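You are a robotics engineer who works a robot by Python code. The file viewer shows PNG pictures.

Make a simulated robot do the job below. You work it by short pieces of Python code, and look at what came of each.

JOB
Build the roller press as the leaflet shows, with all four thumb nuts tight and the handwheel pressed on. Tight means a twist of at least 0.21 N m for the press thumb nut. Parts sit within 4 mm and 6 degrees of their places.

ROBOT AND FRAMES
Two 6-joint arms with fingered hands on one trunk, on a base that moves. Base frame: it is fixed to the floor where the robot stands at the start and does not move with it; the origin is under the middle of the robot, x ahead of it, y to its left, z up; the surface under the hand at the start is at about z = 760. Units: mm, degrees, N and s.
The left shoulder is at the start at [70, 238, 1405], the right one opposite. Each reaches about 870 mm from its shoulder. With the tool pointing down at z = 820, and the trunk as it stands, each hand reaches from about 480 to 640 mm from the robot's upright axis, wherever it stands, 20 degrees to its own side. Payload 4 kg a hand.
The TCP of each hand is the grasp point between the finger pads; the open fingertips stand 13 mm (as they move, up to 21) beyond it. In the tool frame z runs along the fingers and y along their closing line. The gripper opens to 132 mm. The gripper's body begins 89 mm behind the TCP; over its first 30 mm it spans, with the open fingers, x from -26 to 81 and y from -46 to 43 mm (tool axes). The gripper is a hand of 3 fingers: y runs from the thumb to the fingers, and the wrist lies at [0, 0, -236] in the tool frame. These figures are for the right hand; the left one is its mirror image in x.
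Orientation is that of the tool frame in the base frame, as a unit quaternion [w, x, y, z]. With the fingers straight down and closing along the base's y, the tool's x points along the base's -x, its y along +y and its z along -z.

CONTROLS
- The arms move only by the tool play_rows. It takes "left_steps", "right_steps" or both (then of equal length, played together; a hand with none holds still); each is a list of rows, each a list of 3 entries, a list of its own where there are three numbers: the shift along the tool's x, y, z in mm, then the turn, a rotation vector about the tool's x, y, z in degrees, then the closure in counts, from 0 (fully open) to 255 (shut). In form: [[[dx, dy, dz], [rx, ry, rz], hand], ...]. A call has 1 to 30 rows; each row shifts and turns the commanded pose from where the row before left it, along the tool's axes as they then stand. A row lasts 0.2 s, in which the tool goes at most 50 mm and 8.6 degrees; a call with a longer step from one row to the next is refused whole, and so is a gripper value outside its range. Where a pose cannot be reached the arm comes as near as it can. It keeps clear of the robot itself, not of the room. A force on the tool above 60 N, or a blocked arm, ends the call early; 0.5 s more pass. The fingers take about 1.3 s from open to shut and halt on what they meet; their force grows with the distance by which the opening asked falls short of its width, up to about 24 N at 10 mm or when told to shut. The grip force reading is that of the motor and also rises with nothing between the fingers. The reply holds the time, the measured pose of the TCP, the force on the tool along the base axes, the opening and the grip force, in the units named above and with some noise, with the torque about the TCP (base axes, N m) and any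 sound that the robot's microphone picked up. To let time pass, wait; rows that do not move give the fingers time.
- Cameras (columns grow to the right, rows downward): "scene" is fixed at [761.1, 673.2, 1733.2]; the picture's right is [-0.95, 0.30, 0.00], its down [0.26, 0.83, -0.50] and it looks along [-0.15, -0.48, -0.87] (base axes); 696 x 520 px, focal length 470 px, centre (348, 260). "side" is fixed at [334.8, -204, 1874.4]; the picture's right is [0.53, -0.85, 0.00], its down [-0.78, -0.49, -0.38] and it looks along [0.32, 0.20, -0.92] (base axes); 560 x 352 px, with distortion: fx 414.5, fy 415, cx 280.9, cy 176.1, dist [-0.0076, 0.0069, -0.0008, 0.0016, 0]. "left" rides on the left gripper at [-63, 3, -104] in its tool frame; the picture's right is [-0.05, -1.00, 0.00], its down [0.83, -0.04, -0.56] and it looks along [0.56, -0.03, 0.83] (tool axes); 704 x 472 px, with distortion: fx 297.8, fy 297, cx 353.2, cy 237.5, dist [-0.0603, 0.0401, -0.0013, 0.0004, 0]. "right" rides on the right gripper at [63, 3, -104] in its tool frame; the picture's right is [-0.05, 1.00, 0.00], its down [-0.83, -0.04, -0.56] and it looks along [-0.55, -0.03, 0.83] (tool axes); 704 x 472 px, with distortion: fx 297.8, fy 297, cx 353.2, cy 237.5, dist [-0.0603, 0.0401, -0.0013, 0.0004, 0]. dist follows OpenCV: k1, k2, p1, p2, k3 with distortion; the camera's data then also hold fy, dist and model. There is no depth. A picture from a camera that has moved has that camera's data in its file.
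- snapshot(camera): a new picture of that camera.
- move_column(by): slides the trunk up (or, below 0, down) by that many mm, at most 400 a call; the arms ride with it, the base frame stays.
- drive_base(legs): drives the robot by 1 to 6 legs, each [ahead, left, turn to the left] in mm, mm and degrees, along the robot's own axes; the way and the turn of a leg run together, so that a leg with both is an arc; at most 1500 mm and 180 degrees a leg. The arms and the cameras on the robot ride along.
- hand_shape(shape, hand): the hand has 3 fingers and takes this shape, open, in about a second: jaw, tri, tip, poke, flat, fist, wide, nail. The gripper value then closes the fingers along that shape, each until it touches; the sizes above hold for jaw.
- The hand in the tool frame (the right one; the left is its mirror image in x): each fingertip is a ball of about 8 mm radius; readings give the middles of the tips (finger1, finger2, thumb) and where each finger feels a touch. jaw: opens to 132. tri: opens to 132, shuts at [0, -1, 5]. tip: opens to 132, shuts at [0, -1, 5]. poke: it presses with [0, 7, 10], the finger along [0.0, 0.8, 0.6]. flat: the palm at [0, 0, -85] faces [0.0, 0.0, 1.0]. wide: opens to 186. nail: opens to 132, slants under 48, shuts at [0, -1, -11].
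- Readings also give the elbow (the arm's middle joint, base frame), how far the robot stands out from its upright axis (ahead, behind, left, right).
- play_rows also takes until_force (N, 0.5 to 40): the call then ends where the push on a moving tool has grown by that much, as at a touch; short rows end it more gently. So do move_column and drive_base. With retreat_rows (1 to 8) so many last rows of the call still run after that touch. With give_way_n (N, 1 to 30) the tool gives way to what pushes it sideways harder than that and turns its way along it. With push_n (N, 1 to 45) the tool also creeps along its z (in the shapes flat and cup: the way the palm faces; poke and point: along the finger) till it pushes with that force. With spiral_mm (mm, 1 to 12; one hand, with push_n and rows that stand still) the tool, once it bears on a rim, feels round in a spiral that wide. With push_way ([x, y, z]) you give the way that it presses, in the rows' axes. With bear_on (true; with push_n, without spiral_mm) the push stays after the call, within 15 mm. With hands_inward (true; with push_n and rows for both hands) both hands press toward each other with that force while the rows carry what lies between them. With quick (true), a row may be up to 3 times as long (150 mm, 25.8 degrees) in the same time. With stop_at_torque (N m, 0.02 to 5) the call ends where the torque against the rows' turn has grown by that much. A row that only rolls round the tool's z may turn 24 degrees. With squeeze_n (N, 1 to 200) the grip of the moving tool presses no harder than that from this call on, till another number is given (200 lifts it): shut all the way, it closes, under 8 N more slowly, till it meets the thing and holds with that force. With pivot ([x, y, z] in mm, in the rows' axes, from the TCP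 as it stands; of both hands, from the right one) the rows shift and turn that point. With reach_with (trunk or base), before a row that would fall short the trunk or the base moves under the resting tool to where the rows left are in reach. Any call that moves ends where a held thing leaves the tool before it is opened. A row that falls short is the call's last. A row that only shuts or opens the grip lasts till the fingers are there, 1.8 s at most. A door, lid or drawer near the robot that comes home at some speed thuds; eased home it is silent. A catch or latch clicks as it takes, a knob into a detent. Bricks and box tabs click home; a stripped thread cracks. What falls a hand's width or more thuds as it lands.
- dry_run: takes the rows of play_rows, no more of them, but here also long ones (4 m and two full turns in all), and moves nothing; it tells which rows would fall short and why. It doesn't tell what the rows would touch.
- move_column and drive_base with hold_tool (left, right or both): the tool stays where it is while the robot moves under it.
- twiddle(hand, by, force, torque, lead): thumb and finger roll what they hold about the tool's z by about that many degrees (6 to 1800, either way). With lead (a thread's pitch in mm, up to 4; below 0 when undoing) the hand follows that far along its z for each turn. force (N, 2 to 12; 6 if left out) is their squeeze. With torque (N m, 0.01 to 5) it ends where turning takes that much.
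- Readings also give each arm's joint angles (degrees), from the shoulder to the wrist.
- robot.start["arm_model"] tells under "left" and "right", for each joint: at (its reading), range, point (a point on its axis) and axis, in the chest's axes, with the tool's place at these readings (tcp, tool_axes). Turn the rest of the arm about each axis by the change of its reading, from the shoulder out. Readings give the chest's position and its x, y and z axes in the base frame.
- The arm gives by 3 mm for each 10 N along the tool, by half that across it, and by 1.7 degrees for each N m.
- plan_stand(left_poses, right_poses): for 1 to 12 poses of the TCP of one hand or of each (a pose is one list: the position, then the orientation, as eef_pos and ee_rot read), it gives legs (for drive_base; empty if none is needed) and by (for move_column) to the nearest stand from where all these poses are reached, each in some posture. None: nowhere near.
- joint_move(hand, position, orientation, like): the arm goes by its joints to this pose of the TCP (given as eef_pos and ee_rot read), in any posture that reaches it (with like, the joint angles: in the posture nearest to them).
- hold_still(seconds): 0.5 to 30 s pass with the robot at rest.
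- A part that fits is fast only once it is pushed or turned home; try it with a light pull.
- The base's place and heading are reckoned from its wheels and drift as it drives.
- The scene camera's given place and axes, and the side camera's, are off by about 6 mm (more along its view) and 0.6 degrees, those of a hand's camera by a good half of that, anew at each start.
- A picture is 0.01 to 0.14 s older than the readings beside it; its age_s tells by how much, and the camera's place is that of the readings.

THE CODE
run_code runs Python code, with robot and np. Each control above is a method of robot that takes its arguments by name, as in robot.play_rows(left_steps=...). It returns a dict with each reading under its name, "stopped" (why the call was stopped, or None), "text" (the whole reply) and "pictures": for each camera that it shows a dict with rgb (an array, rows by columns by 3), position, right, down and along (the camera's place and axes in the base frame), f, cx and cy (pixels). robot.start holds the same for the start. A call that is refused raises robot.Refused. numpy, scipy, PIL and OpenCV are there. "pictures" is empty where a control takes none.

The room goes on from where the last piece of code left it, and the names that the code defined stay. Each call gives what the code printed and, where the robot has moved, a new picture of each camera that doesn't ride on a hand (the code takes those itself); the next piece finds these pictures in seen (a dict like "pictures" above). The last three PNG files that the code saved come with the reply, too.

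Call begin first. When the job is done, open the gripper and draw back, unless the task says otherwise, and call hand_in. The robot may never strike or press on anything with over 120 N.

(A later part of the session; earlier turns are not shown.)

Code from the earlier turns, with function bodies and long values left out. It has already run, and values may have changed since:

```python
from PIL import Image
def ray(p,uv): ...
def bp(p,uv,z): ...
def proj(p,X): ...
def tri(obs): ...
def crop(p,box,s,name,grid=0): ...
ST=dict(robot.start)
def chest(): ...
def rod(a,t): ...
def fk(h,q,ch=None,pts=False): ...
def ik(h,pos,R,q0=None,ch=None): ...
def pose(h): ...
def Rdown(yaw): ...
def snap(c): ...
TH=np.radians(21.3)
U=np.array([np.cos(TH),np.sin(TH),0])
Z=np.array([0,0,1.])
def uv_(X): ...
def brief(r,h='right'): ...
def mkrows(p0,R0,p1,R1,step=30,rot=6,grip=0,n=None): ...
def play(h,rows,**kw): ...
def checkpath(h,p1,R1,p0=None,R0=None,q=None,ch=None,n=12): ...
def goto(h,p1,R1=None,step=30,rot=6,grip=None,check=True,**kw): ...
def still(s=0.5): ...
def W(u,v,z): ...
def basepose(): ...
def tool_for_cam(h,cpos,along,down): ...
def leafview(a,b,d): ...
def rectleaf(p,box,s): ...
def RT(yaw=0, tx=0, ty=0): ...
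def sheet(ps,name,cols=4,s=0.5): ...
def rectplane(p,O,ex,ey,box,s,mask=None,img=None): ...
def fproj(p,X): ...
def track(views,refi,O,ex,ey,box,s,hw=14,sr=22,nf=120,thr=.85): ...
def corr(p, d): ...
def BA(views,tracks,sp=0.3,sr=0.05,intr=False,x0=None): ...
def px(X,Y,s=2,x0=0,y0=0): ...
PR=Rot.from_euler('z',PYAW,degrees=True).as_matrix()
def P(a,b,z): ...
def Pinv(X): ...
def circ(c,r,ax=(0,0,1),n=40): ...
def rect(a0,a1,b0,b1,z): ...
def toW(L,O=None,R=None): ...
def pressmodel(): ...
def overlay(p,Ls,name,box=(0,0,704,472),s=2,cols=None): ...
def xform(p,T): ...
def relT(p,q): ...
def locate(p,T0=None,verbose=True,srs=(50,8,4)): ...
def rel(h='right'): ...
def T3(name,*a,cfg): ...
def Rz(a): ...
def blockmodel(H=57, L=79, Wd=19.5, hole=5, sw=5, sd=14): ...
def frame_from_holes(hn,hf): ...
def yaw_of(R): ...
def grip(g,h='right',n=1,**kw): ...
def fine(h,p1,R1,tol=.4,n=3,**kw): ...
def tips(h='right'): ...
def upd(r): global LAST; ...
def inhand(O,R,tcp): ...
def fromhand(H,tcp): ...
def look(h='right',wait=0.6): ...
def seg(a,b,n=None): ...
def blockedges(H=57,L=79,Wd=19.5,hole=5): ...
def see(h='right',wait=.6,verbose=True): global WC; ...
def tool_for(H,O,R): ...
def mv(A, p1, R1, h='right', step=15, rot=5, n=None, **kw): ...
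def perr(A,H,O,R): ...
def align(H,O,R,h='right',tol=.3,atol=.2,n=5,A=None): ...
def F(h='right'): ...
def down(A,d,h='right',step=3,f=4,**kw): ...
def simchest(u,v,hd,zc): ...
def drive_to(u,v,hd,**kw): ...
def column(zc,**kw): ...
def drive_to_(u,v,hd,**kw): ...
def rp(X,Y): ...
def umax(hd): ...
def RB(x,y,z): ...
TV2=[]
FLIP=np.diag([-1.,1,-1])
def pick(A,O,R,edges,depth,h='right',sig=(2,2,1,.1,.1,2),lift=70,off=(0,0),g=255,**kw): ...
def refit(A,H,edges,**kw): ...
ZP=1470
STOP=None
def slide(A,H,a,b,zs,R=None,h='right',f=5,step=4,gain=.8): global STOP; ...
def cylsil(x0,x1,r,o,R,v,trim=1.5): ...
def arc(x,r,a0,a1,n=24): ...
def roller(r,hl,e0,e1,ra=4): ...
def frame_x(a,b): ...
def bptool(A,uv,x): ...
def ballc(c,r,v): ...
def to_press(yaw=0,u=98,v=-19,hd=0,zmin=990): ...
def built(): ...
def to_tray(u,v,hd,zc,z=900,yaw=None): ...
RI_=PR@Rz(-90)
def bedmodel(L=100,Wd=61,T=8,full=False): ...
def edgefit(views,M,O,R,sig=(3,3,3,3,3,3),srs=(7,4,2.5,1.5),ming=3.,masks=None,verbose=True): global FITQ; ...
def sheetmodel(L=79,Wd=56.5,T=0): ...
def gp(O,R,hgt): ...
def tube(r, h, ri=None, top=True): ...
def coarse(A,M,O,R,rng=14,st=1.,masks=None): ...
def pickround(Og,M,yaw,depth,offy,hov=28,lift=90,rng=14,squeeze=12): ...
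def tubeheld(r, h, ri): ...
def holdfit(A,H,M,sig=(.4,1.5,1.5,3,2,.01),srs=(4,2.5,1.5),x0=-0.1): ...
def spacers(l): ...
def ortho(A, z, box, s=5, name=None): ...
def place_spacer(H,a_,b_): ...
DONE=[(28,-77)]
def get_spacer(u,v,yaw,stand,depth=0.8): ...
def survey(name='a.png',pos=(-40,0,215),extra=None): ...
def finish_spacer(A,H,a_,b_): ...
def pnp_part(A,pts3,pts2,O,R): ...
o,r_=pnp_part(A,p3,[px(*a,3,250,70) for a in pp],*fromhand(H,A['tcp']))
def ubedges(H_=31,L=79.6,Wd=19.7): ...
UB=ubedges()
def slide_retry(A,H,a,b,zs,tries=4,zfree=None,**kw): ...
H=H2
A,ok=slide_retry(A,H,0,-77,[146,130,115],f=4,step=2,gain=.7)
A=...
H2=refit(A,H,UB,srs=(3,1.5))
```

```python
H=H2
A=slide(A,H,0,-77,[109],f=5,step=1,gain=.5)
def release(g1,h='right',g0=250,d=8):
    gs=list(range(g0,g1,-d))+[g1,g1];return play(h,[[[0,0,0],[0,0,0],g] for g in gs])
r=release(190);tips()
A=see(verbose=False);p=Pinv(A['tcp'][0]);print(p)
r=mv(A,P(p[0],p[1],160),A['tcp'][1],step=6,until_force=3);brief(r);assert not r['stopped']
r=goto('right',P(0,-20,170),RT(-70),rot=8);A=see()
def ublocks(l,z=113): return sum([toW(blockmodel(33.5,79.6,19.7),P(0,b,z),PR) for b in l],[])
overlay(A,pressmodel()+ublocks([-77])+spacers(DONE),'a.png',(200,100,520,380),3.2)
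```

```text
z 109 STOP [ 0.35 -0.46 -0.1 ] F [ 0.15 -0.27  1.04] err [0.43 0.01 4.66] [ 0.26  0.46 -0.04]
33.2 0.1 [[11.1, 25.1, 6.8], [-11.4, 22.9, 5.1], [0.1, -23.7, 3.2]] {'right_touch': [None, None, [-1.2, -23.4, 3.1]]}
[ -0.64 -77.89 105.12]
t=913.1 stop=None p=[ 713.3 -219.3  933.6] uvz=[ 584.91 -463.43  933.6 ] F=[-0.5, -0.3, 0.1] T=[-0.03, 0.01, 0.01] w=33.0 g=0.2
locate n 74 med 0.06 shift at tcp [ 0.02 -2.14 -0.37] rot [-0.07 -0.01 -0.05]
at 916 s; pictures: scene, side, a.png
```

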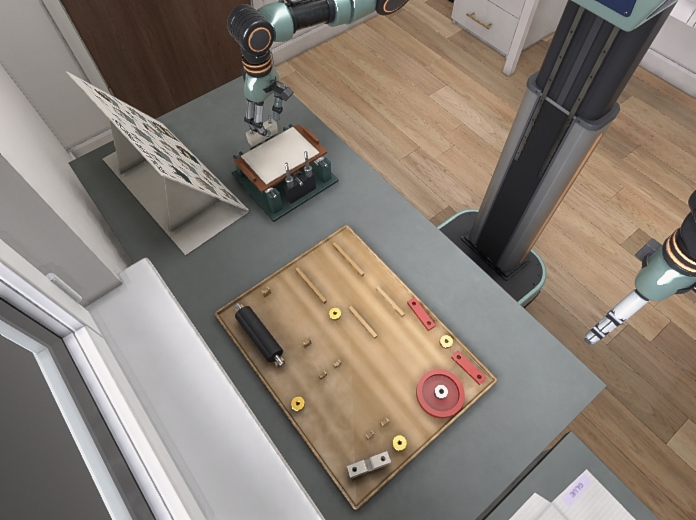

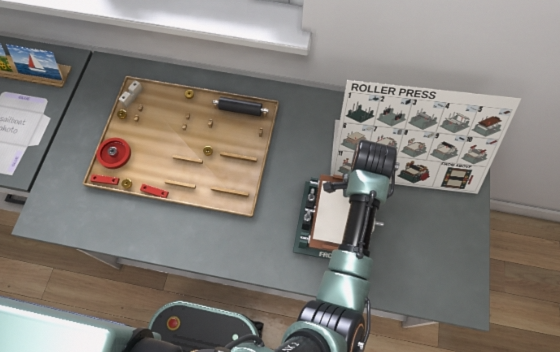

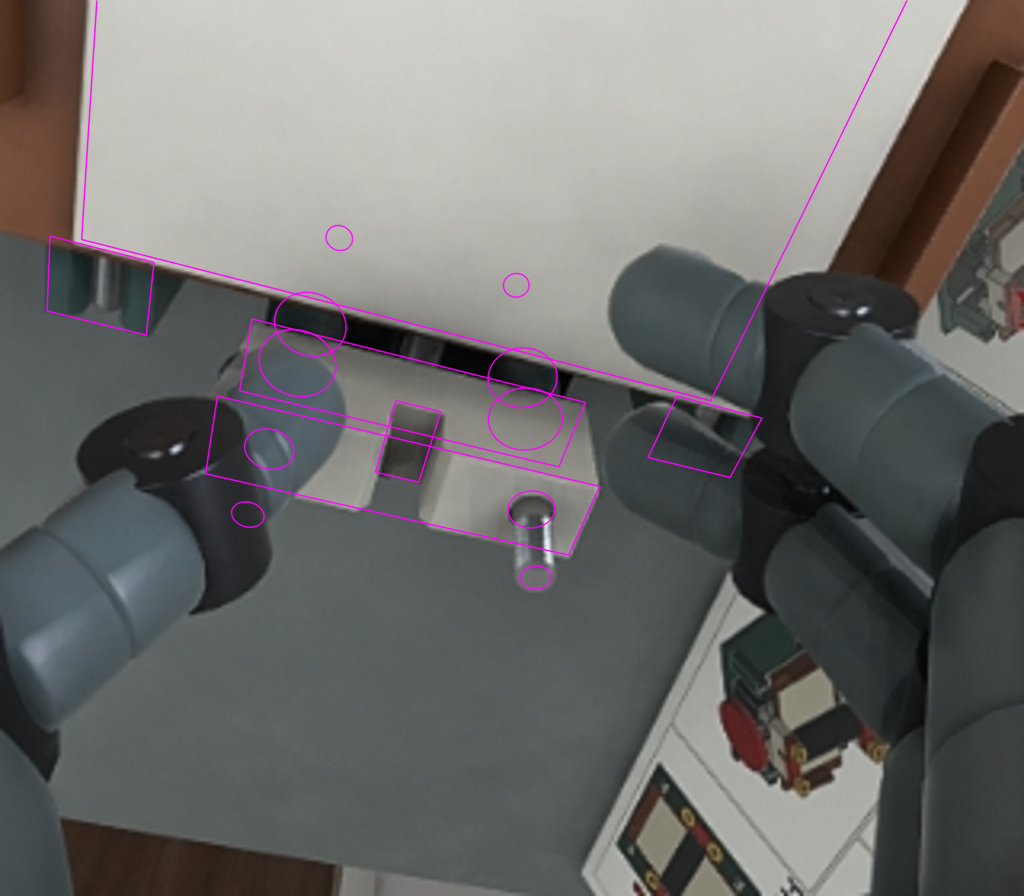

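```python
r=goto('right',P(-60,-90,190),RT(0),rot=8);r=grip(0,n=2)
SV=[]
for pos,yaw,ty in[((-50,-125,150),35,-25),((-25,-130,135),60,-30)]:
    print(checkpath('right',P(*pos),RT(yaw,0,ty)))
    r=goto('right',P(*pos),RT(yaw,0,ty),until_force=6);brief(r);SV.append(see())
for i,v in enumerate(SV):
    overlay(v,pressmodel()+ublocks([-77])+spacers(DONE[:2])+toW(blockmodel(),P(0,-77,57),PR),'ab'[i]+'.png',(200,40,520,300),3.4)
```

```text
(array([  -7.93,   49.56,    0.  ,   78.09,   71.92,  -57.89, -143.11]), 0.0026657800027481706, 25.177181320751913, np.float64(6.545657403575831))
t=922.4 stop=None p=[ 688.  -287.7  921.6] uvz=[ 536.5  -517.96  921.6 ] F=[-0.2, 0.3, 0.1] T=[0.02, -0.02, -0.04] w=130.9 g=0.1
locate n 118 med 0.04 shift at tcp [ 1.12 -2.81  1.54] rot [0.1  0.19 0.02]
(array([   5.39,   43.98,    0.  ,   64.47,   72.14,  -71.02, -172.  ]), 31.98819761419883, 2.842170943040401e-14, np.float64(3.633483192243176))
Traceback (most recent call last):
  File "code111", line 6, in <module>
    r=goto('right',P(*pos),RT(yaw,0,ty),until_force=6);brief(r);SV.append(see())
  File "code6", line 34, in goto
    if e>3: raise Exception(f'unreachable e={e} q={q}')
            ^^^^^^^^^^^^^^^^^^^^^^^^^^^^^^^^^^^^^^^^^^^
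Exception: unreachable e=31.98819761419883 q=[   5.39   43.98    0.     64.47   72.14  -71.02 -172.  ]
at 923 s; pictures: scene, side
```

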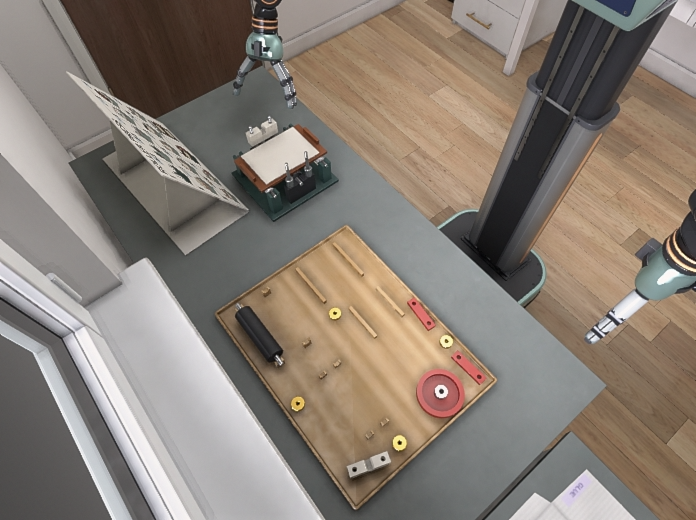

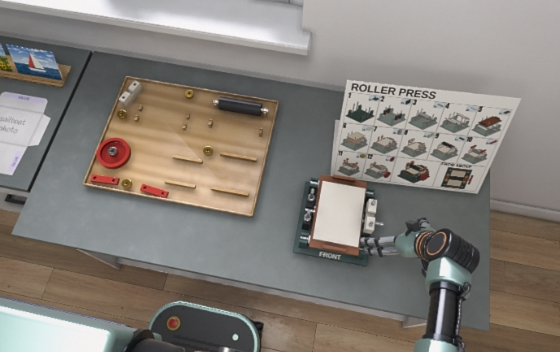

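```python
r=goto('right',P(-45,-145,120),RT(40,0,-35),until_force=6);brief(r);v=see()
a=overlay(v,pressmodel()+ublocks([-77])+spacers(DONE[:2])+toW(blockmodel(),P(0,-77,57),PR),None,(260,120,460,320),4)
b=overlay(v,[],None,(260,120,460,320),4);Image.fromarray(np.hstack([a,b])[::-1,::-1]).save('a.png')
```

```text
t=924.9 stop=None p=[ 699.6 -303.   894.4] uvz=[ 541.75 -536.43  894.4 ] F=[0.2, -0.1, 0.7] T=[0.01, -0.03, 0.0] w=130.9 g=0.0
locate n 113 med 0.06 shift at tcp [-0.16 -3.37  2.04] rot [-0.01  0.05  0.06]
at 925 s; pictures: scene, side, a.png
```

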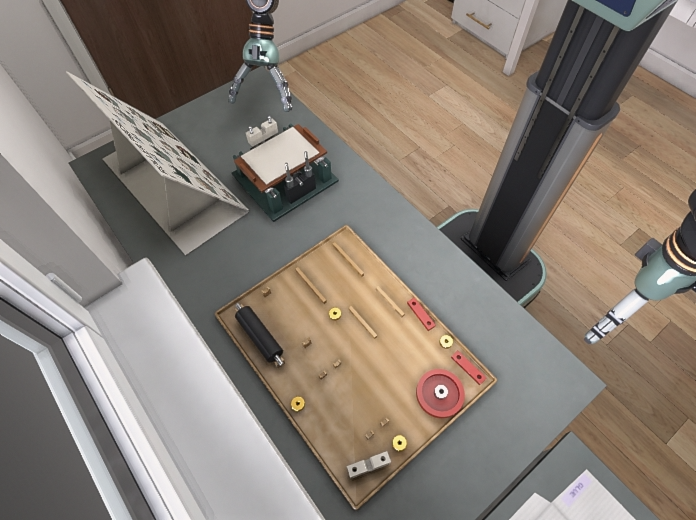

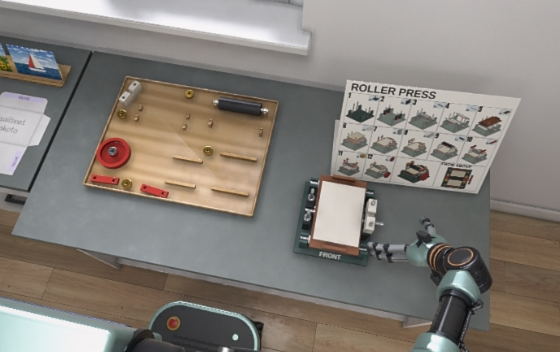

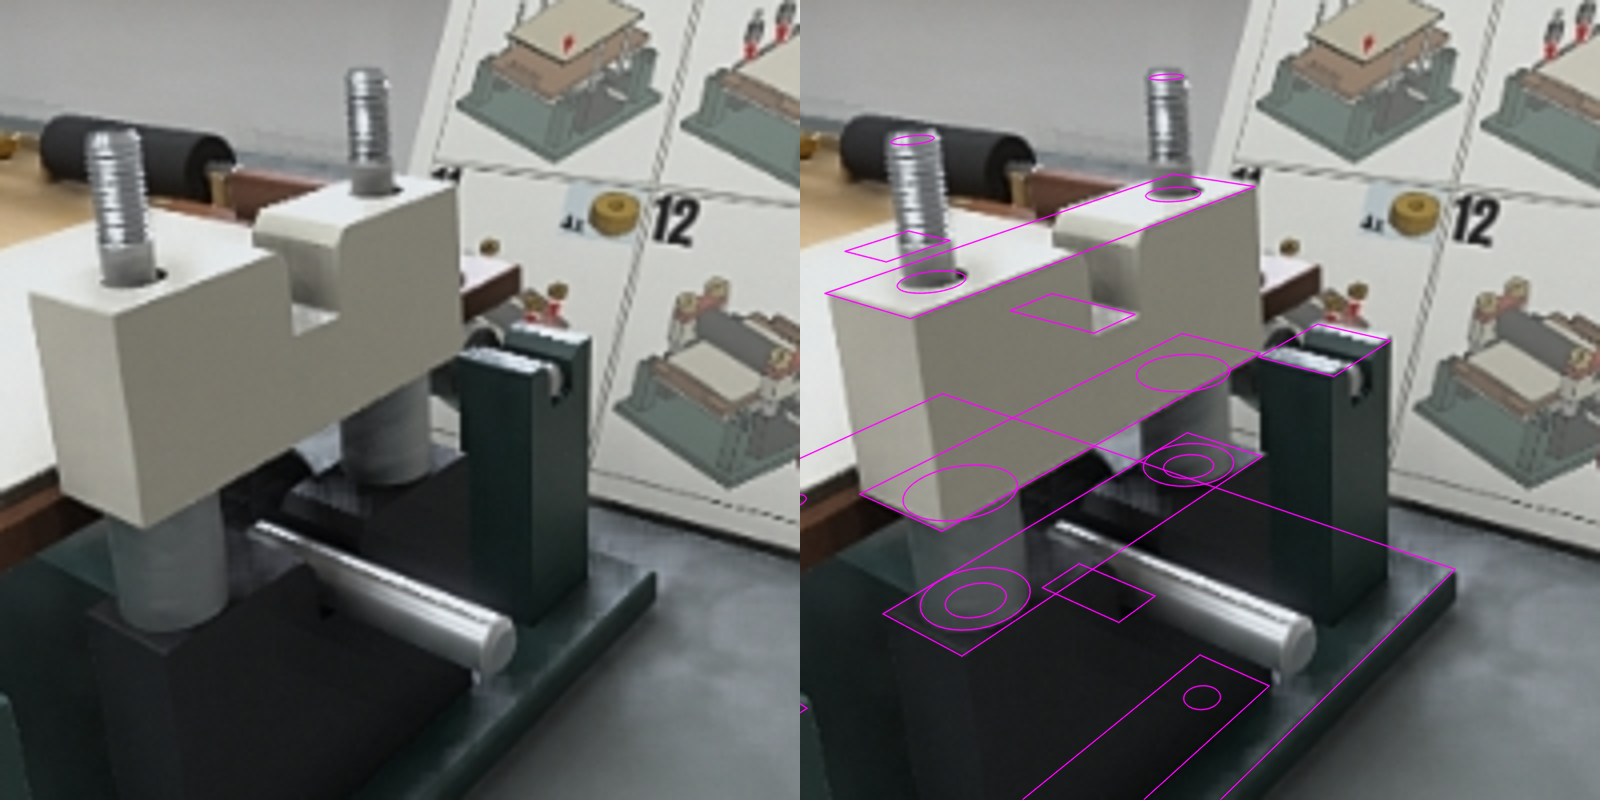

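```python
h1=bp(TV2[2],(317,199),799.5);h2=bp(TV2[2],(385,228),799.5);print(uv_(h1),uv_(h2),np.linalg.norm(h1-h2))
O,R=frame_from_holes(h2,h1);print(uv_(O),yaw_of(R))
r=goto('right',P(-50,-110,205),RT(0),rot=7)
column(ZP);to_tray(98,190,56,1330,z=880,yaw=0);r=grip(185,n=2)
r=goto('right',O+Z*38,R@FLIP,rot=8);A=look();print(ST['right_joint angles'])
UB=ubedges(33)
O=coarse(A,blockedges(33,80,20)[:8],O,R,10);O,R=edgefit(A,UB,O,R,sig=(2,2,1,.02,.02,3),srs=(5,3,1.5));print(uv_(O),yaw_of(R))
overlay(A,toW(blockmodel(33,80,20),O,R),'a.png',(200,40,540,340),2.6)
```

```text
[882.1  291.85 799.5 ] [828.98 310.73 799.5 ] 56.376237825081866
[855.54 301.29 799.5 ] -19.56990922394212
base [ 88.6  186.24   0.  ] 57.2 None
t=938.6 stop=None p=[486.4 600.9 879.9] uvz=[671.45 383.17 879.9 ] F=[0.3, -0.3, 0.3] T=[-0.03, -0.01, 0.01] w=130.9 g=0.0
[14.4, 25.3, 0.0, 91.9, 25.7, -106.0, -33.1]
[34.2, 36.9, 0.0, 42.6, 30.2, -83.8, -39.9]
coarse [ 4.66 -1.82  0.  ]
fit [-0.46  0.03  0.05 -0.   -0.    0.78] n 249 med 0.25
[859.78 299.65 799.55] -18.7921076603353
at 943 s; pictures: scene, side, a.png
```

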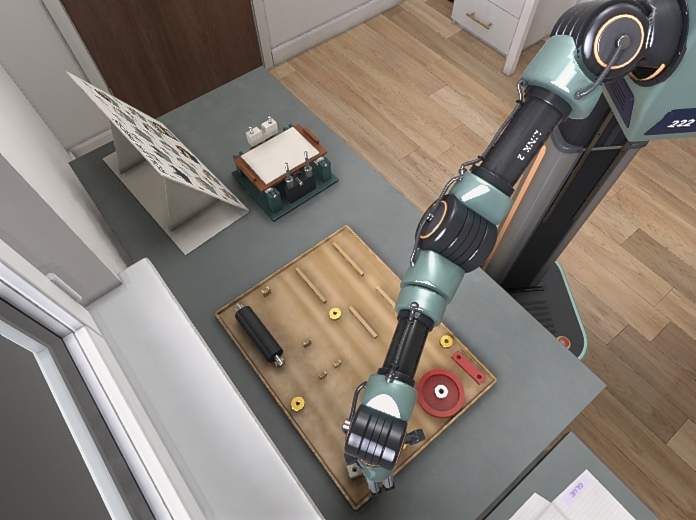

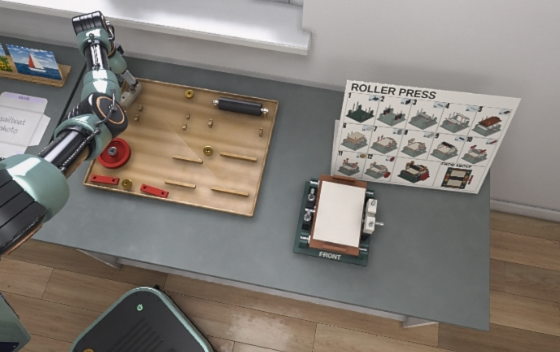

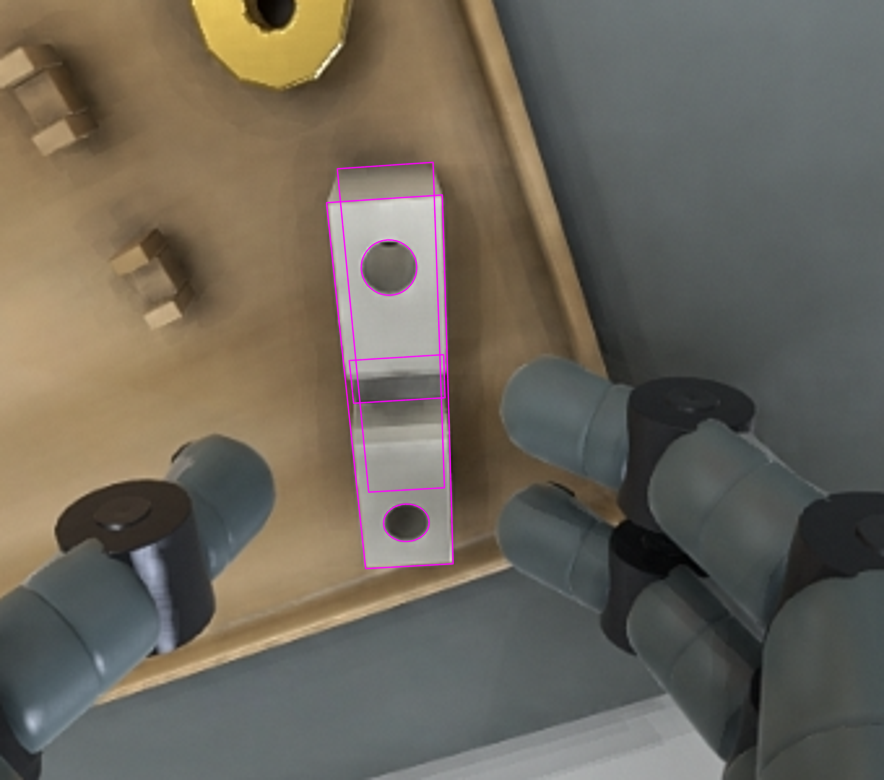

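```python
r=grip(192,n=2)
r=mv(A,O+Z*18,R@FLIP,step=6);A=look();O,R=edgefit([A],UB,O,R,sig=(2,2,2,.02,.02,3),srs=(5,3,1.5))
A,H=pick(A,O,R,UB,14,sig=(2,2,1,.02,.02,2),lift=85,squeeze_n=200)
H=refit(A,H,UB)
assert FITQ[1]<.5 and ST['right_width']>14
to_press(yaw=0)
A=see();r=mv(A,*tool_for(H,P(0,77,136+33+20),PR),step=20)
column(1450,hold_tool='right');A=see(verbose=False)
H=refit(A,H,UB,srs=(4,2.5,1.5))
A=align(H,P(0,77,136+33+4),PR,A=A,tol=.45,atol=.4,n=4)
H=refit(A,H,UB,srs=(3,1.5))
overlay(A,pressmodel()+toW(UB(*fromhand(H,A['tcp']),A),*fromhand(H,A['tcp'])),'a.png',(250,40,470,350),3)
```

```text
fit [-1.56  0.64  0.78 -0.    0.   -0.15] n 250 med 0.29
fit [ 2.03  1.    0.72 -0.    0.   -0.01] n 250 med 0.28
  before grip [0.34 0.04 6.33]
17.3 24.4 [[12.0, 16.5, 5.0], [-12.4, 16.0, 5.1], [0.0, -15.0, 2.7]] {'right_touch': [[12.3, 10.7, 5.1], [-10.3, 10.9, 4.7], [0.3, -8.9, 5.4]]}
  F [-0.24 -0.    0.34]
  lifted F [-0.39  0.04 -0.47] None
14.2 23.9 [[11.8, 14.2, 4.1], [-11.9, 13.0, 3.4], [-0.7, -14.3, 2.5]] {'right_touch': [[11.7, 8.4, 6.0], [-11.5, 8.7, 5.4], [-0.3, -13.0, 4.4]]}
fit [-0.1  -0.47 -0.33  3.71  0.38  1.07] n 114 med 0.38
  H [-0.72  1.51 -9.69] [-3.94  0.68 -1.05]
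base [105.2  -23.09   0.  ] -0.6 None
t=966.8 stop=None p=[ 685.7 -168.1 1016.3] uvz=[ 577.8 -405.7 1016.3] F=[0.9, 0.8, -1.4] T=[-0.01, -0.03, -0.01] w=13.5 g=24.3
   right_touch [[11.8, 7.8, 6.3], [-10.4, 8.7, 4.7], [0.4, -12.0, 3.4]]
[13.7, 25.4, 0.0, 92.1, 25.7, -105.6, -89.3]
locate n 120 med 0.05 shift at tcp [ 1.84 -1.09 -0.51] rot [-0.08  0.07  0.2 ]
fit [ 0.16 -0.22 -0.46 -0.12  0.26  0.1 ] n 105 med 0.41
  H [-0.87  1.33 -9.22] [-3.82  0.93 -1.16]
  err [ 0.47 -1.56 15.55] [-0.08  0.4   0.26]
  err [-0.38  0.38  0.59] [-0.03 -0.3  -0.25]
fit [ 0.09  0.05 -0.25 -0.42 -0.14 -0.04] n 106 med 0.38
  H [-0.95  1.39 -8.97] [-3.4   0.79 -1.12]
at 973 s; pictures: scene, side, a.png
```

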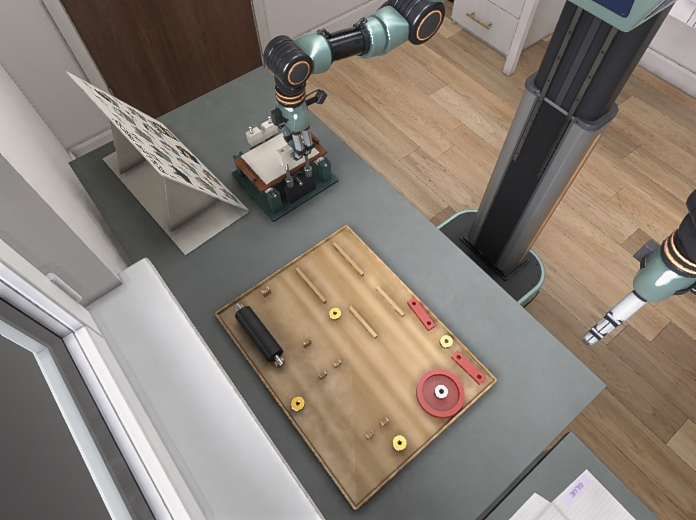

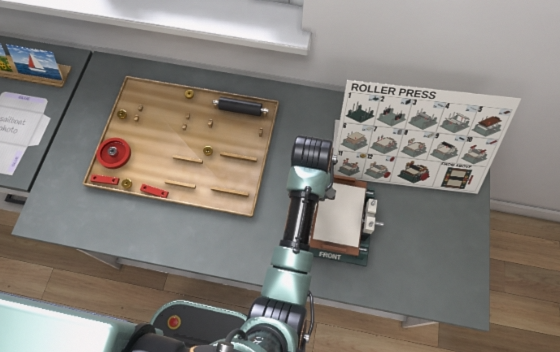

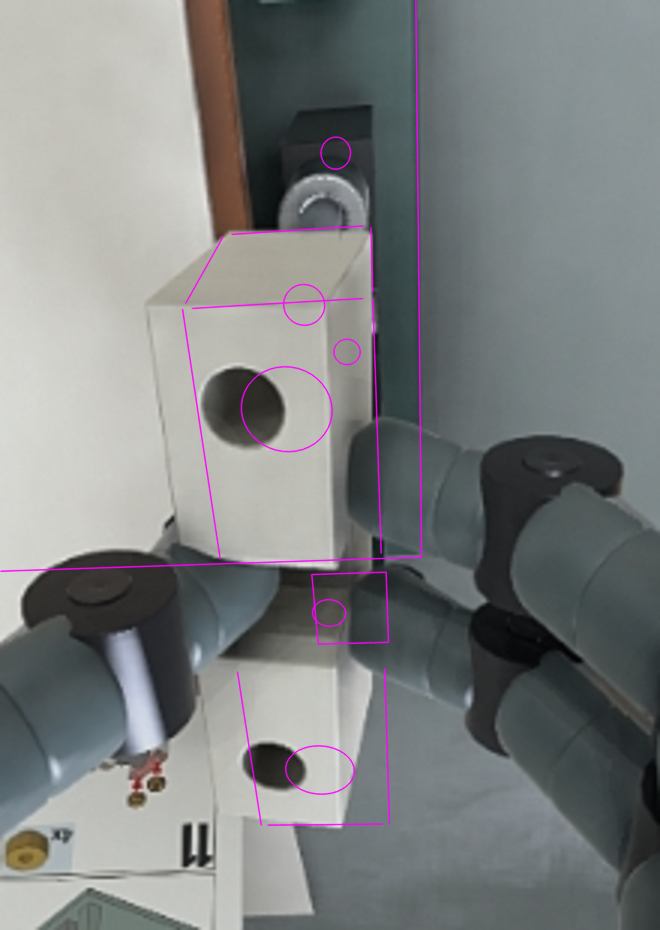

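```python
pp=[(146,306),(328,300),(341,827),(243,407),(274,766),(372,229),(230,233)]
p3=[(-39.8,-9.85,0),(-39.8,9.85,0),(39.8,9.85,0),(-28,0,0),(28,0,0),(-39.8,9.85,-33),(-39.8,-9.85,-33)]
o,r_=pnp_part(A,p3,[px(*a,3,250,40) for a in pp],*fromhand(H,A['tcp']))
H=inhand(o,r_,A['tcp']);H=refit(A,H,UB,srs=(3,1.5));print(perr(A,H,P(0,77,173),PR))
r=mv(A,*tool_for(H,P(0,77,136+33+14),PR),step=3,rot=2,n=10);A=see(verbose=False);H=refit(A,H,UB,srs=(3,1.5));tips()
A=align(H,P(0,77,136+33+4),PR,A=A,tol=.45,atol=.4,n=4)
H=refit(A,H,UB,srs=(3,1.5))
overlay(A,pressmodel()+toW(UB(*fromhand(H,A['tcp']),A),*fromhand(H,A['tcp'])),'a.png',(250,40,470,350),3)
```

```text
pnp res 1.673292846259642
fit [ 0.13  0.02  0.45  0.4   0.58 -0.04] n 254 med 0.3
  H [-1.25 -4.43 -7.67] [-12.13   1.     0.69]
(array([-0.11, -5.47, -0.57]), array([ 8.3 , -0.4 , -2.01]))
fit [-0.06 -0.   -0.08 -0.19 -0.24 -0.02] n 260 med 0.31
  H [-1.19 -4.41 -7.58] [-11.94   0.76   0.74]
13.9 24.2 [[11.7, 13.6, 4.0], [-11.9, 13.0, 3.4], [-0.6, -10.6, 2.7]] {'right_touch': [[11.7, 8.2, 5.4], [-10.4, 7.9, 5.2], [0.5, -11.9, 3.0]]}
  err [-0.46  0.1   9.  ] [-0.3  -0.21  0.31]
  err [ 0.72 -0.55  1.02] [-0.34 -0.15 -0.19]
  err [0.41 0.18 0.04] [ 0.3  -0.01 -0.2 ]
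fit [ 0.01  0.02 -0.06  0.03 -0.02  0.17] n 257 med 0.27
  H [-1.2  -4.38 -7.53] [-11.96   0.72   0.57]
at 978 s; pictures: scene, side, a.png
```

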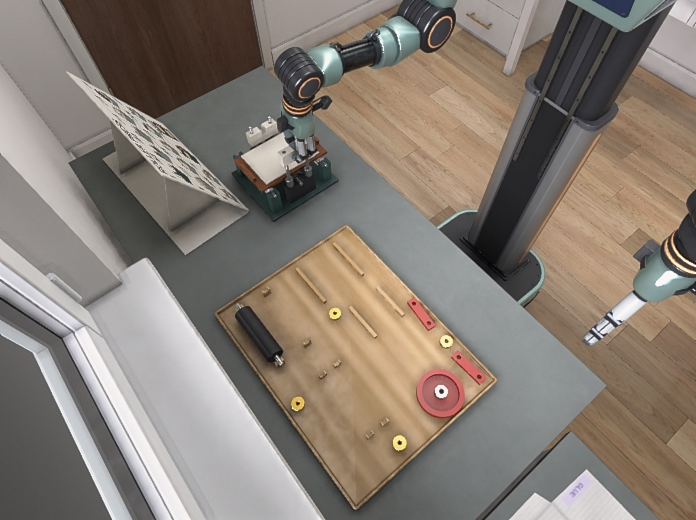

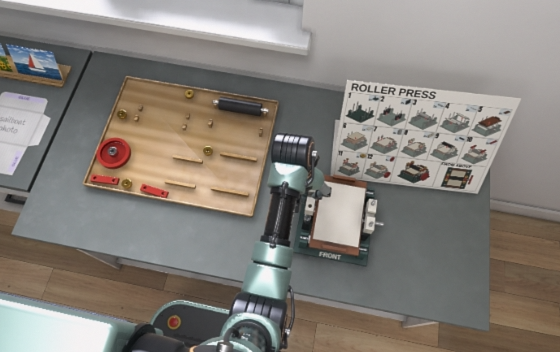

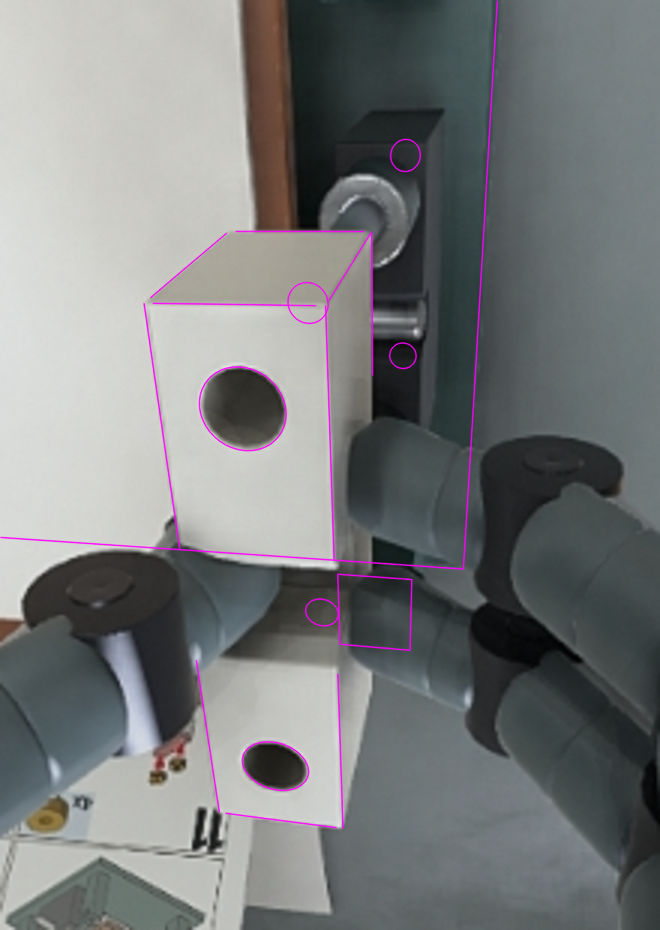

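```python
A=slide(A,H,0,77,[163],f=4,step=2,gain=.7)
ok=not STOP
if ok: A,ok=slide_retry(A,H,0,77,[157,147,130,116],f=4,step=2,gain=.7);print(ok)
if ok: A=slide(A,H,0,77,[110],f=3.5,step=1,gain=.7)
H2=refit(A,H,UB,srs=(3,1.5));print(Pinv(fromhand(H2,A['tcp'])[0]))
overlay(A,pressmodel()+toW(UB(*fromhand(H2,A['tcp']),A),*fromhand(H2,A['tcp'])),'a.png',(200,0,520,400),2.2)
```

```text
z 163  F [-0.01 -0.01 -0.2 ] err [-1.    0.43 -0.  ] [ 0.34 -0.03 -0.03]
z 157  F [ 0.17  0.12 -0.61] err [-0.15 -0.04 -0.18] [-0.09  0.35 -0.02]
z 147  F [-0.    0.35 -0.74] err [-0.45 -0.22  0.25] [-0.09 -0.14  0.41]
z 130  F [-0.63  0.74 -0.97] err [ 0.42 -0.09 -0.34] [-0.11 -0.03 -0.1 ]
z 116  F [ 0.09  1.21 -0.26] err [0.21 0.13 0.05] [-0.11 -0.04 -0.12]
True
z 110 STOP [0.15 1.99 0.8 ] F [0.18 0.85 0.66] err [-0.3   0.09  3.91] [-0.08 -0.02 -0.09]
fit [-0.05  0.21 -0.19 -1.71 -0.04  0.01] n 245 med 0.26
  H [-1.15 -4.14 -7.38] [-10.25   0.69   0.56]
[ -0.35  77.3  113.71]
at 991 s; pictures: scene, side, a.png
```

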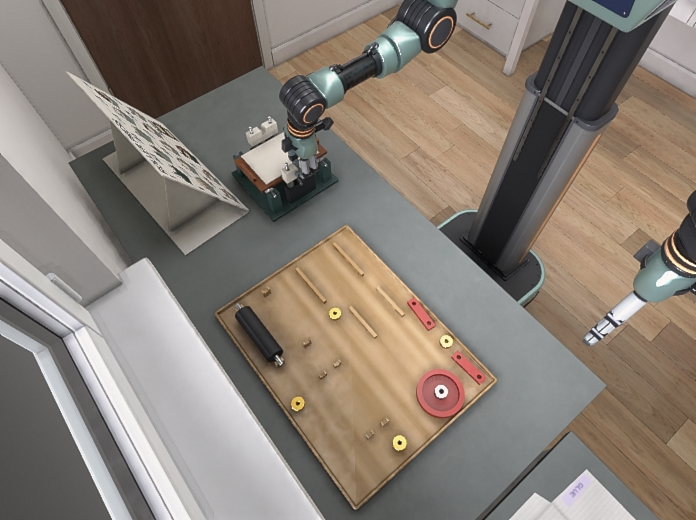

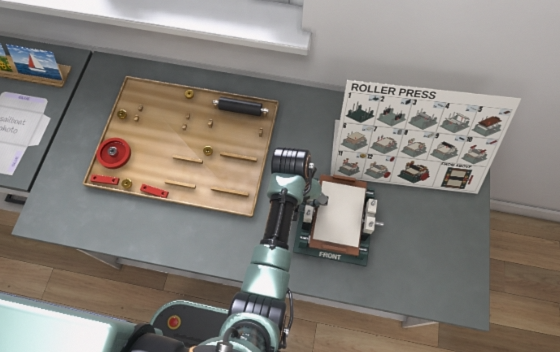

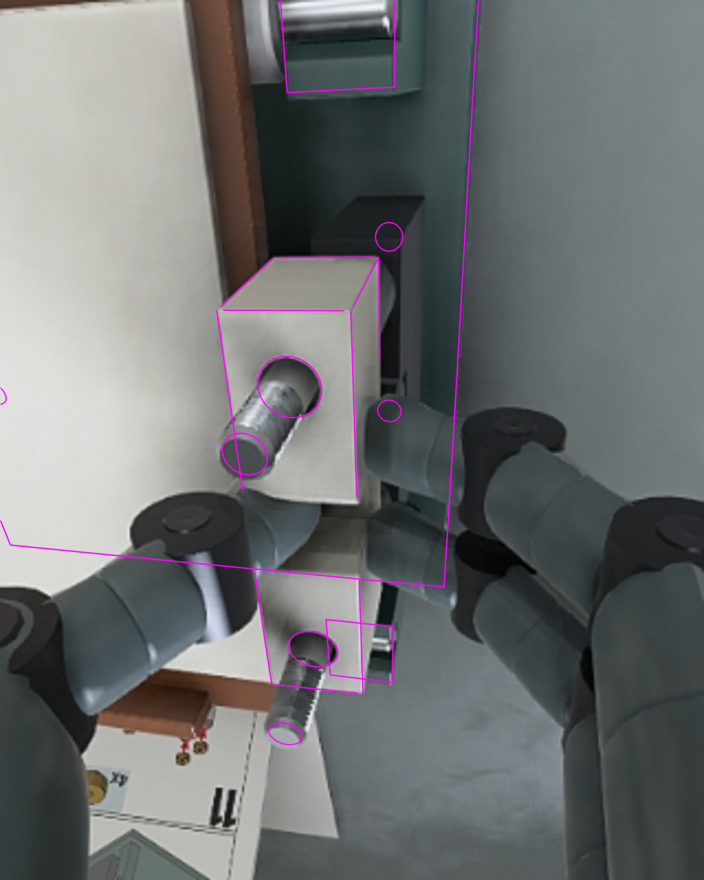

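```python
r=release(190);tips()
A=see(verbose=False);p=Pinv(A['tcp'][0]);print(p)
r=mv(A,P(p[0],p[1],165),A['tcp'][1],step=6,until_force=3);brief(r);assert not r['stopped']
A=survey(extra=ublocks([-77,77],113.3))
to_tray(98,-110,57,1310,z=870,yaw=60);r=grip(160,n=2)
R=Rz(np.degrees(TH)+91);O=W(879,-43,790)
r=goto('right',O+Z*55-U*12,R@FLIP,rot=8);A=look();print(ST['right_joint angles'])
print(checkpath('right',O,R@FLIP))
BLK=roller(20,65,86,86,4.3)
O=coarse(A,BLK,O,R,8);O,R=edgefit(A,BLK,O,R,sig=(2,2,1,.01,.05,2),srs=(4,2.5,1.5));print(uv_(O),yaw_of(R))
overlay(A,toW(BLK(O,R,A),O,R),'b.png',(150,0,550,380),2.2)
```

```text
33.8 0.1 [[11.8, 25.0, 5.5], [-11.6, 25.0, 4.5], [0.1, -26.3, 3.8]] {}
[ -0.73  82.16 105.94]
t=998.8 stop=None p=[655.7 -78.4 937.4] uvz=[ 582.43 -311.23  937.4 ] F=[0.3, 0.6, 0.6] T=[-0.02, 0.02, 0.01] w=33.8 g=0.1
locate n 103 med 0.05 shift at tcp [ 1.12 -0.68 -0.26] rot [-0.    0.07  0.32]
bed [ 0.41  0.12 74.82] 0.39 (194, 0.38031181090908184)
sheet [ 0.16 -2.45 78.88] -0.1 (220, 0.245497486745772)
base [  97.65 -103.01    0.  ] 57.7 None
t=1012.2 stop=None p=[600.  337.5 869.2] uvz=[681.61  96.5  869.2 ] F=[-0.2, 0.3, -0.8] T=[-0.02, 0.02, 0.0] w=130.2 g=0.0
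[14.6, 27.0, 0.0, 92.9, 27.2, -107.0, -91.6]
[23.7, 46.3, 0.0, 54.4, 41.6, -87.7, -147.8]
(array([  34.04,   40.52,    0.  ,   32.35,   33.51,  -76.53, -157.52]), 0.002665780002926945, 14.477484573746722, np.float64(2.5850287477940412))
coarse [ 2.43 -2.02  0.  ]
fit [ 0.43 -0.03 -2.24  0.    0.01 -0.09] n 215 med 0.25
[881.46 -44.59 787.76] 90.90683794012446
at 1017 s; pictures: scene, side, a.png, b.png
```

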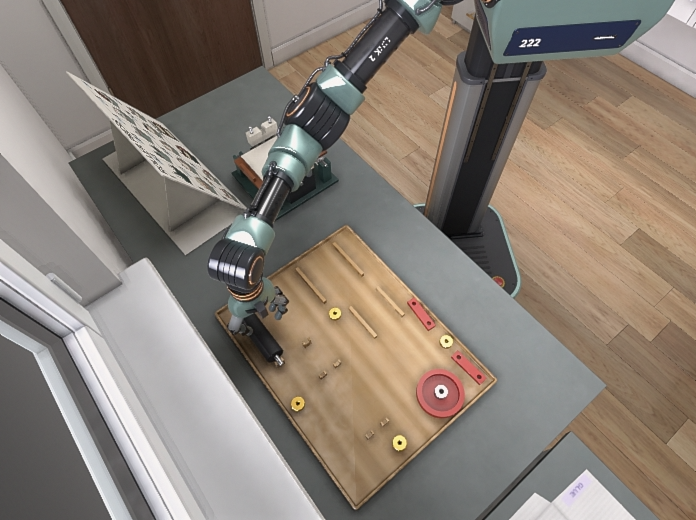

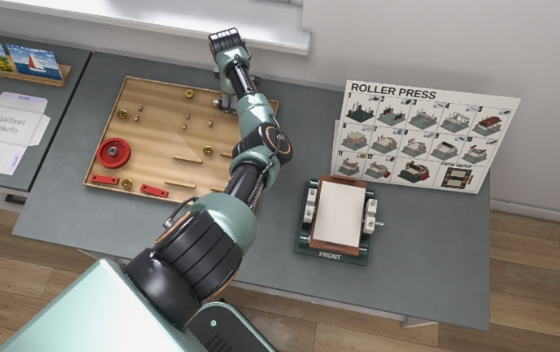

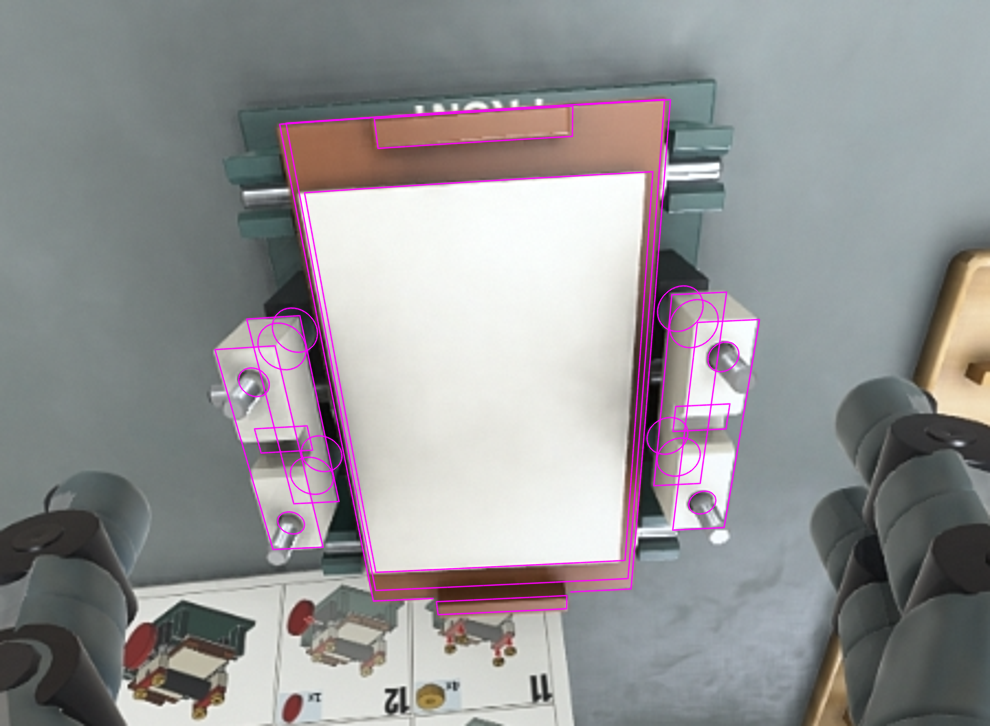

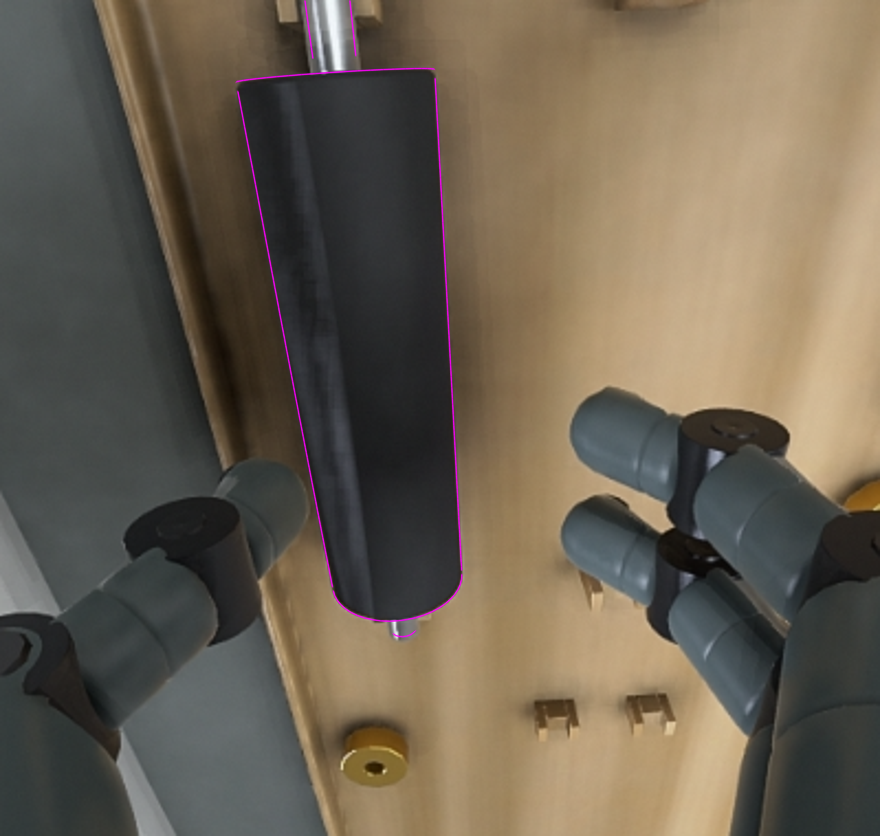

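```python
r=grip(167,n=2);column(1290,hold_tool='right');A=look()
O,R=edgefit(A,BLK,O,R,sig=(2,2,1,.01,.05,2),srs=(5,2.5,1.5))
r=mv(A,O+Z*30,R@FLIP,step=6,until_force=5);A=look();O,R=edgefit(A,BLK,O,R,sig=(2,2,1,.01,.05,2),srs=(5,2.5,1.5))
r=mv(A,O+Z*18,R@FLIP,step=6,until_force=5);A=look();O,R=edgefit(A,BLK,O,R,sig=(2,2,1,.01,.05,2),srs=(5,2.5,1.5));print(uv_(O),ST['right_joint angles'])
A,H=pick(A,O,R,BLK,-3.2,lift=75,sig=(2,2,1,.01,.05,1),squeeze_n=200)
H=refit(A,H,BLK,sig=(2,1,1,.01,2,1.5),srs=(4,2.5,1.5))
overlay(A,toW(BLK(*fromhand(H,A['tcp']),A),*fromhand(H,A['tcp'])),'a.png',(150,0,550,400),1.8)
```

```text
fit [-0.05 -0.06 -0.15  0.    0.    0.02] n 208 med 0.25
fit [ 0.53  0.13  0.88 -0.    0.    0.04] n 208 med 0.24
fit [-0.35 -1.35  0.77 -0.    0.   -0.03] n 209 med 0.24
[882.74 -44.43 789.25] [29.5, 44.0, 0.0, 43.5, 37.4, -83.1, -153.7]
fit [-1.01  1.62 -0.77  0.    0.01 -0.  ] n 224 med 0.25
  before grip [-0.95  0.01  6.24]
34.9 23.4 [[11.5, 26.1, 5.0], [-12.6, 26.3, 4.5], [0.6, -25.6, 4.3]] {'right_touch': [[12.4, 20.2, 5.7], [-11.7, 20.5, 5.7], [0.2, -18.3, 4.3]]}
  F [ 0.43  0.11 -0.05]
  lifted F [ 0.16 -0.14 -3.61] None
34.8 23.9 [[11.5, 26.1, 5.0], [-12.6, 26.3, 4.5], [0.6, -25.6, 4.3]] {'right_touch': [[11.8, 19.9, 5.3], [-12.2, 19.0, 5.2], [-0.3, -19.1, 4.6]]}
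fit [-0.06 -0.34  0.34 -0.   -0.1  -0.06] n 200 med 0.25
  H [0.41 0.97 3.02] [0.19 0.06 0.14]
at 1032 s; pictures: scene, side, a.png
```

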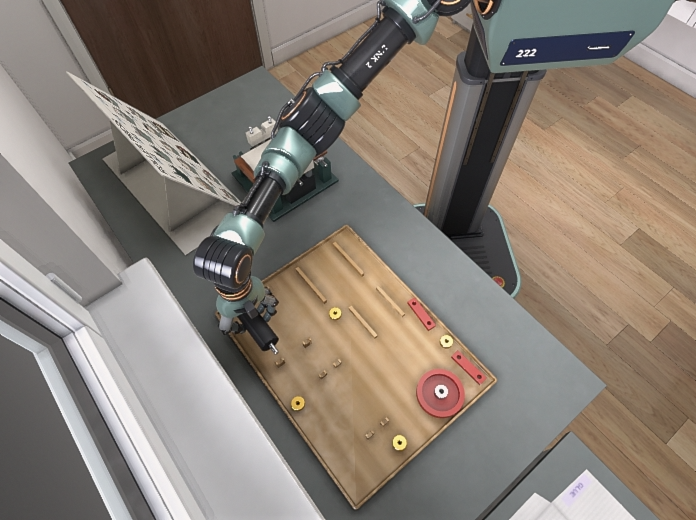

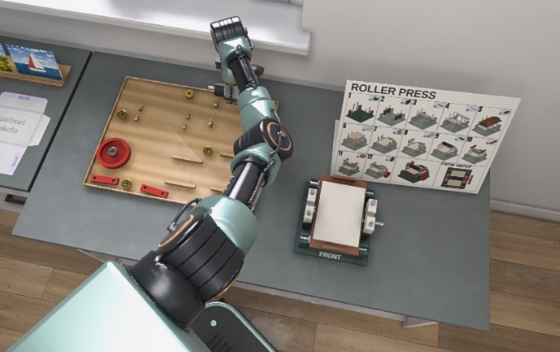

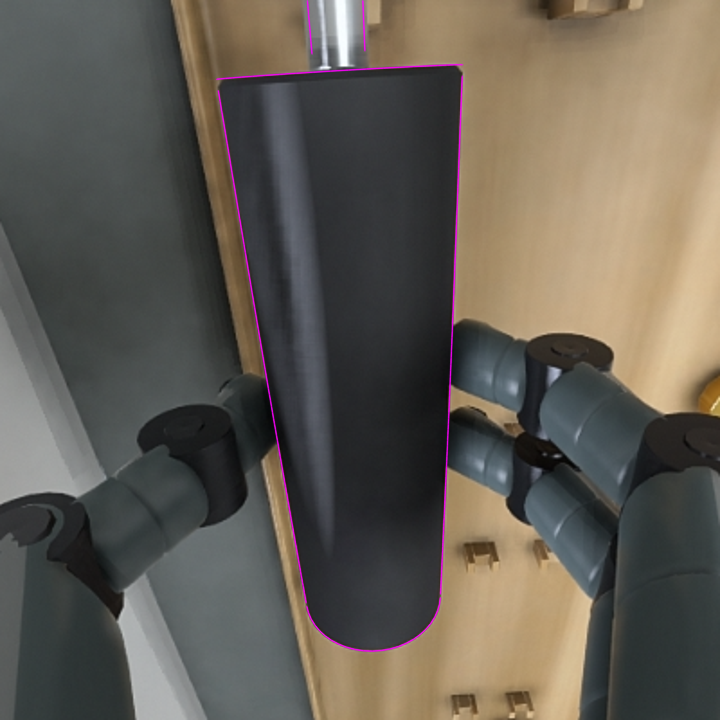

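```python
to_press(yaw=-60)
r=mv(see(),*tool_for(H,P(0,0,185),RI_),rot=7);column(1450,hold_tool='right');A=see()
H=refit(A,H,BLK,sig=(2,1,1,.01,2,1.5),srs=(4,2.5,1.5))
A=slide(A,H,0,0,[150,128],R=RI_,f=4,step=4,gain=.9)
H=refit(A,H,BLK,sig=(2,1,1,.01,2,1.5),srs=(4,2.5,1.5))
overlay(A,pressmodel()+ublocks([-77,77],113.3)+toW(BLK(*fromhand(H,A['tcp']),A),*fromhand(H,A['tcp'])),'a.png',s=1.6)
```

```text
base [ 91.54 -24.53   0.  ] 0.1 None
t=1042.5 stop=None p=[ 685.  -172.  1048.4] uvz=[ 575.73 -409.08 1048.4 ] F=[-0.8, 0.3, -3.6] T=[0.0, 0.0, 0.0] w=34.4 g=23.9
   right_touch [[11.3, 20.0, 4.7], [-11.8, 20.6, 5.3], [-0.4, -19.9, 4.1]]
[15.3, 28.1, 0.0, 94.8, 29.1, -109.5, -27.0]
locate n 97 med 0.06 shift at tcp [ 1.77  1.39 -0.68] rot [-0.04 -0.03  0.3 ]
locate n 50 med 0.06 shift at tcp [1.17 1.58 0.09] rot [0.02 0.02 0.31]
fit [ 0.34 -0.37 -0.28 -0.    0.44  0.1 ] n 234 med 0.24
  H [0.07 0.6  3.3 ] [0.18 0.5  0.04]
z 150  F [-0.   -0.55 -3.49] err [0.03 0.86 0.14] [0.12 0.2  0.16]
z 128  F [ 0.36  0.02 -3.58] err [-0.82 -0.2   0.81] [-0.18 -0.01 -0.34]
fit [ 0.02 -0.01  0.02 -0.    0.09  0.06] n 220 med 0.24
  H [0.05 0.58 3.28] [ 0.18  0.59 -0.01]
at 1052 s; pictures: scene, side, a.png
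```

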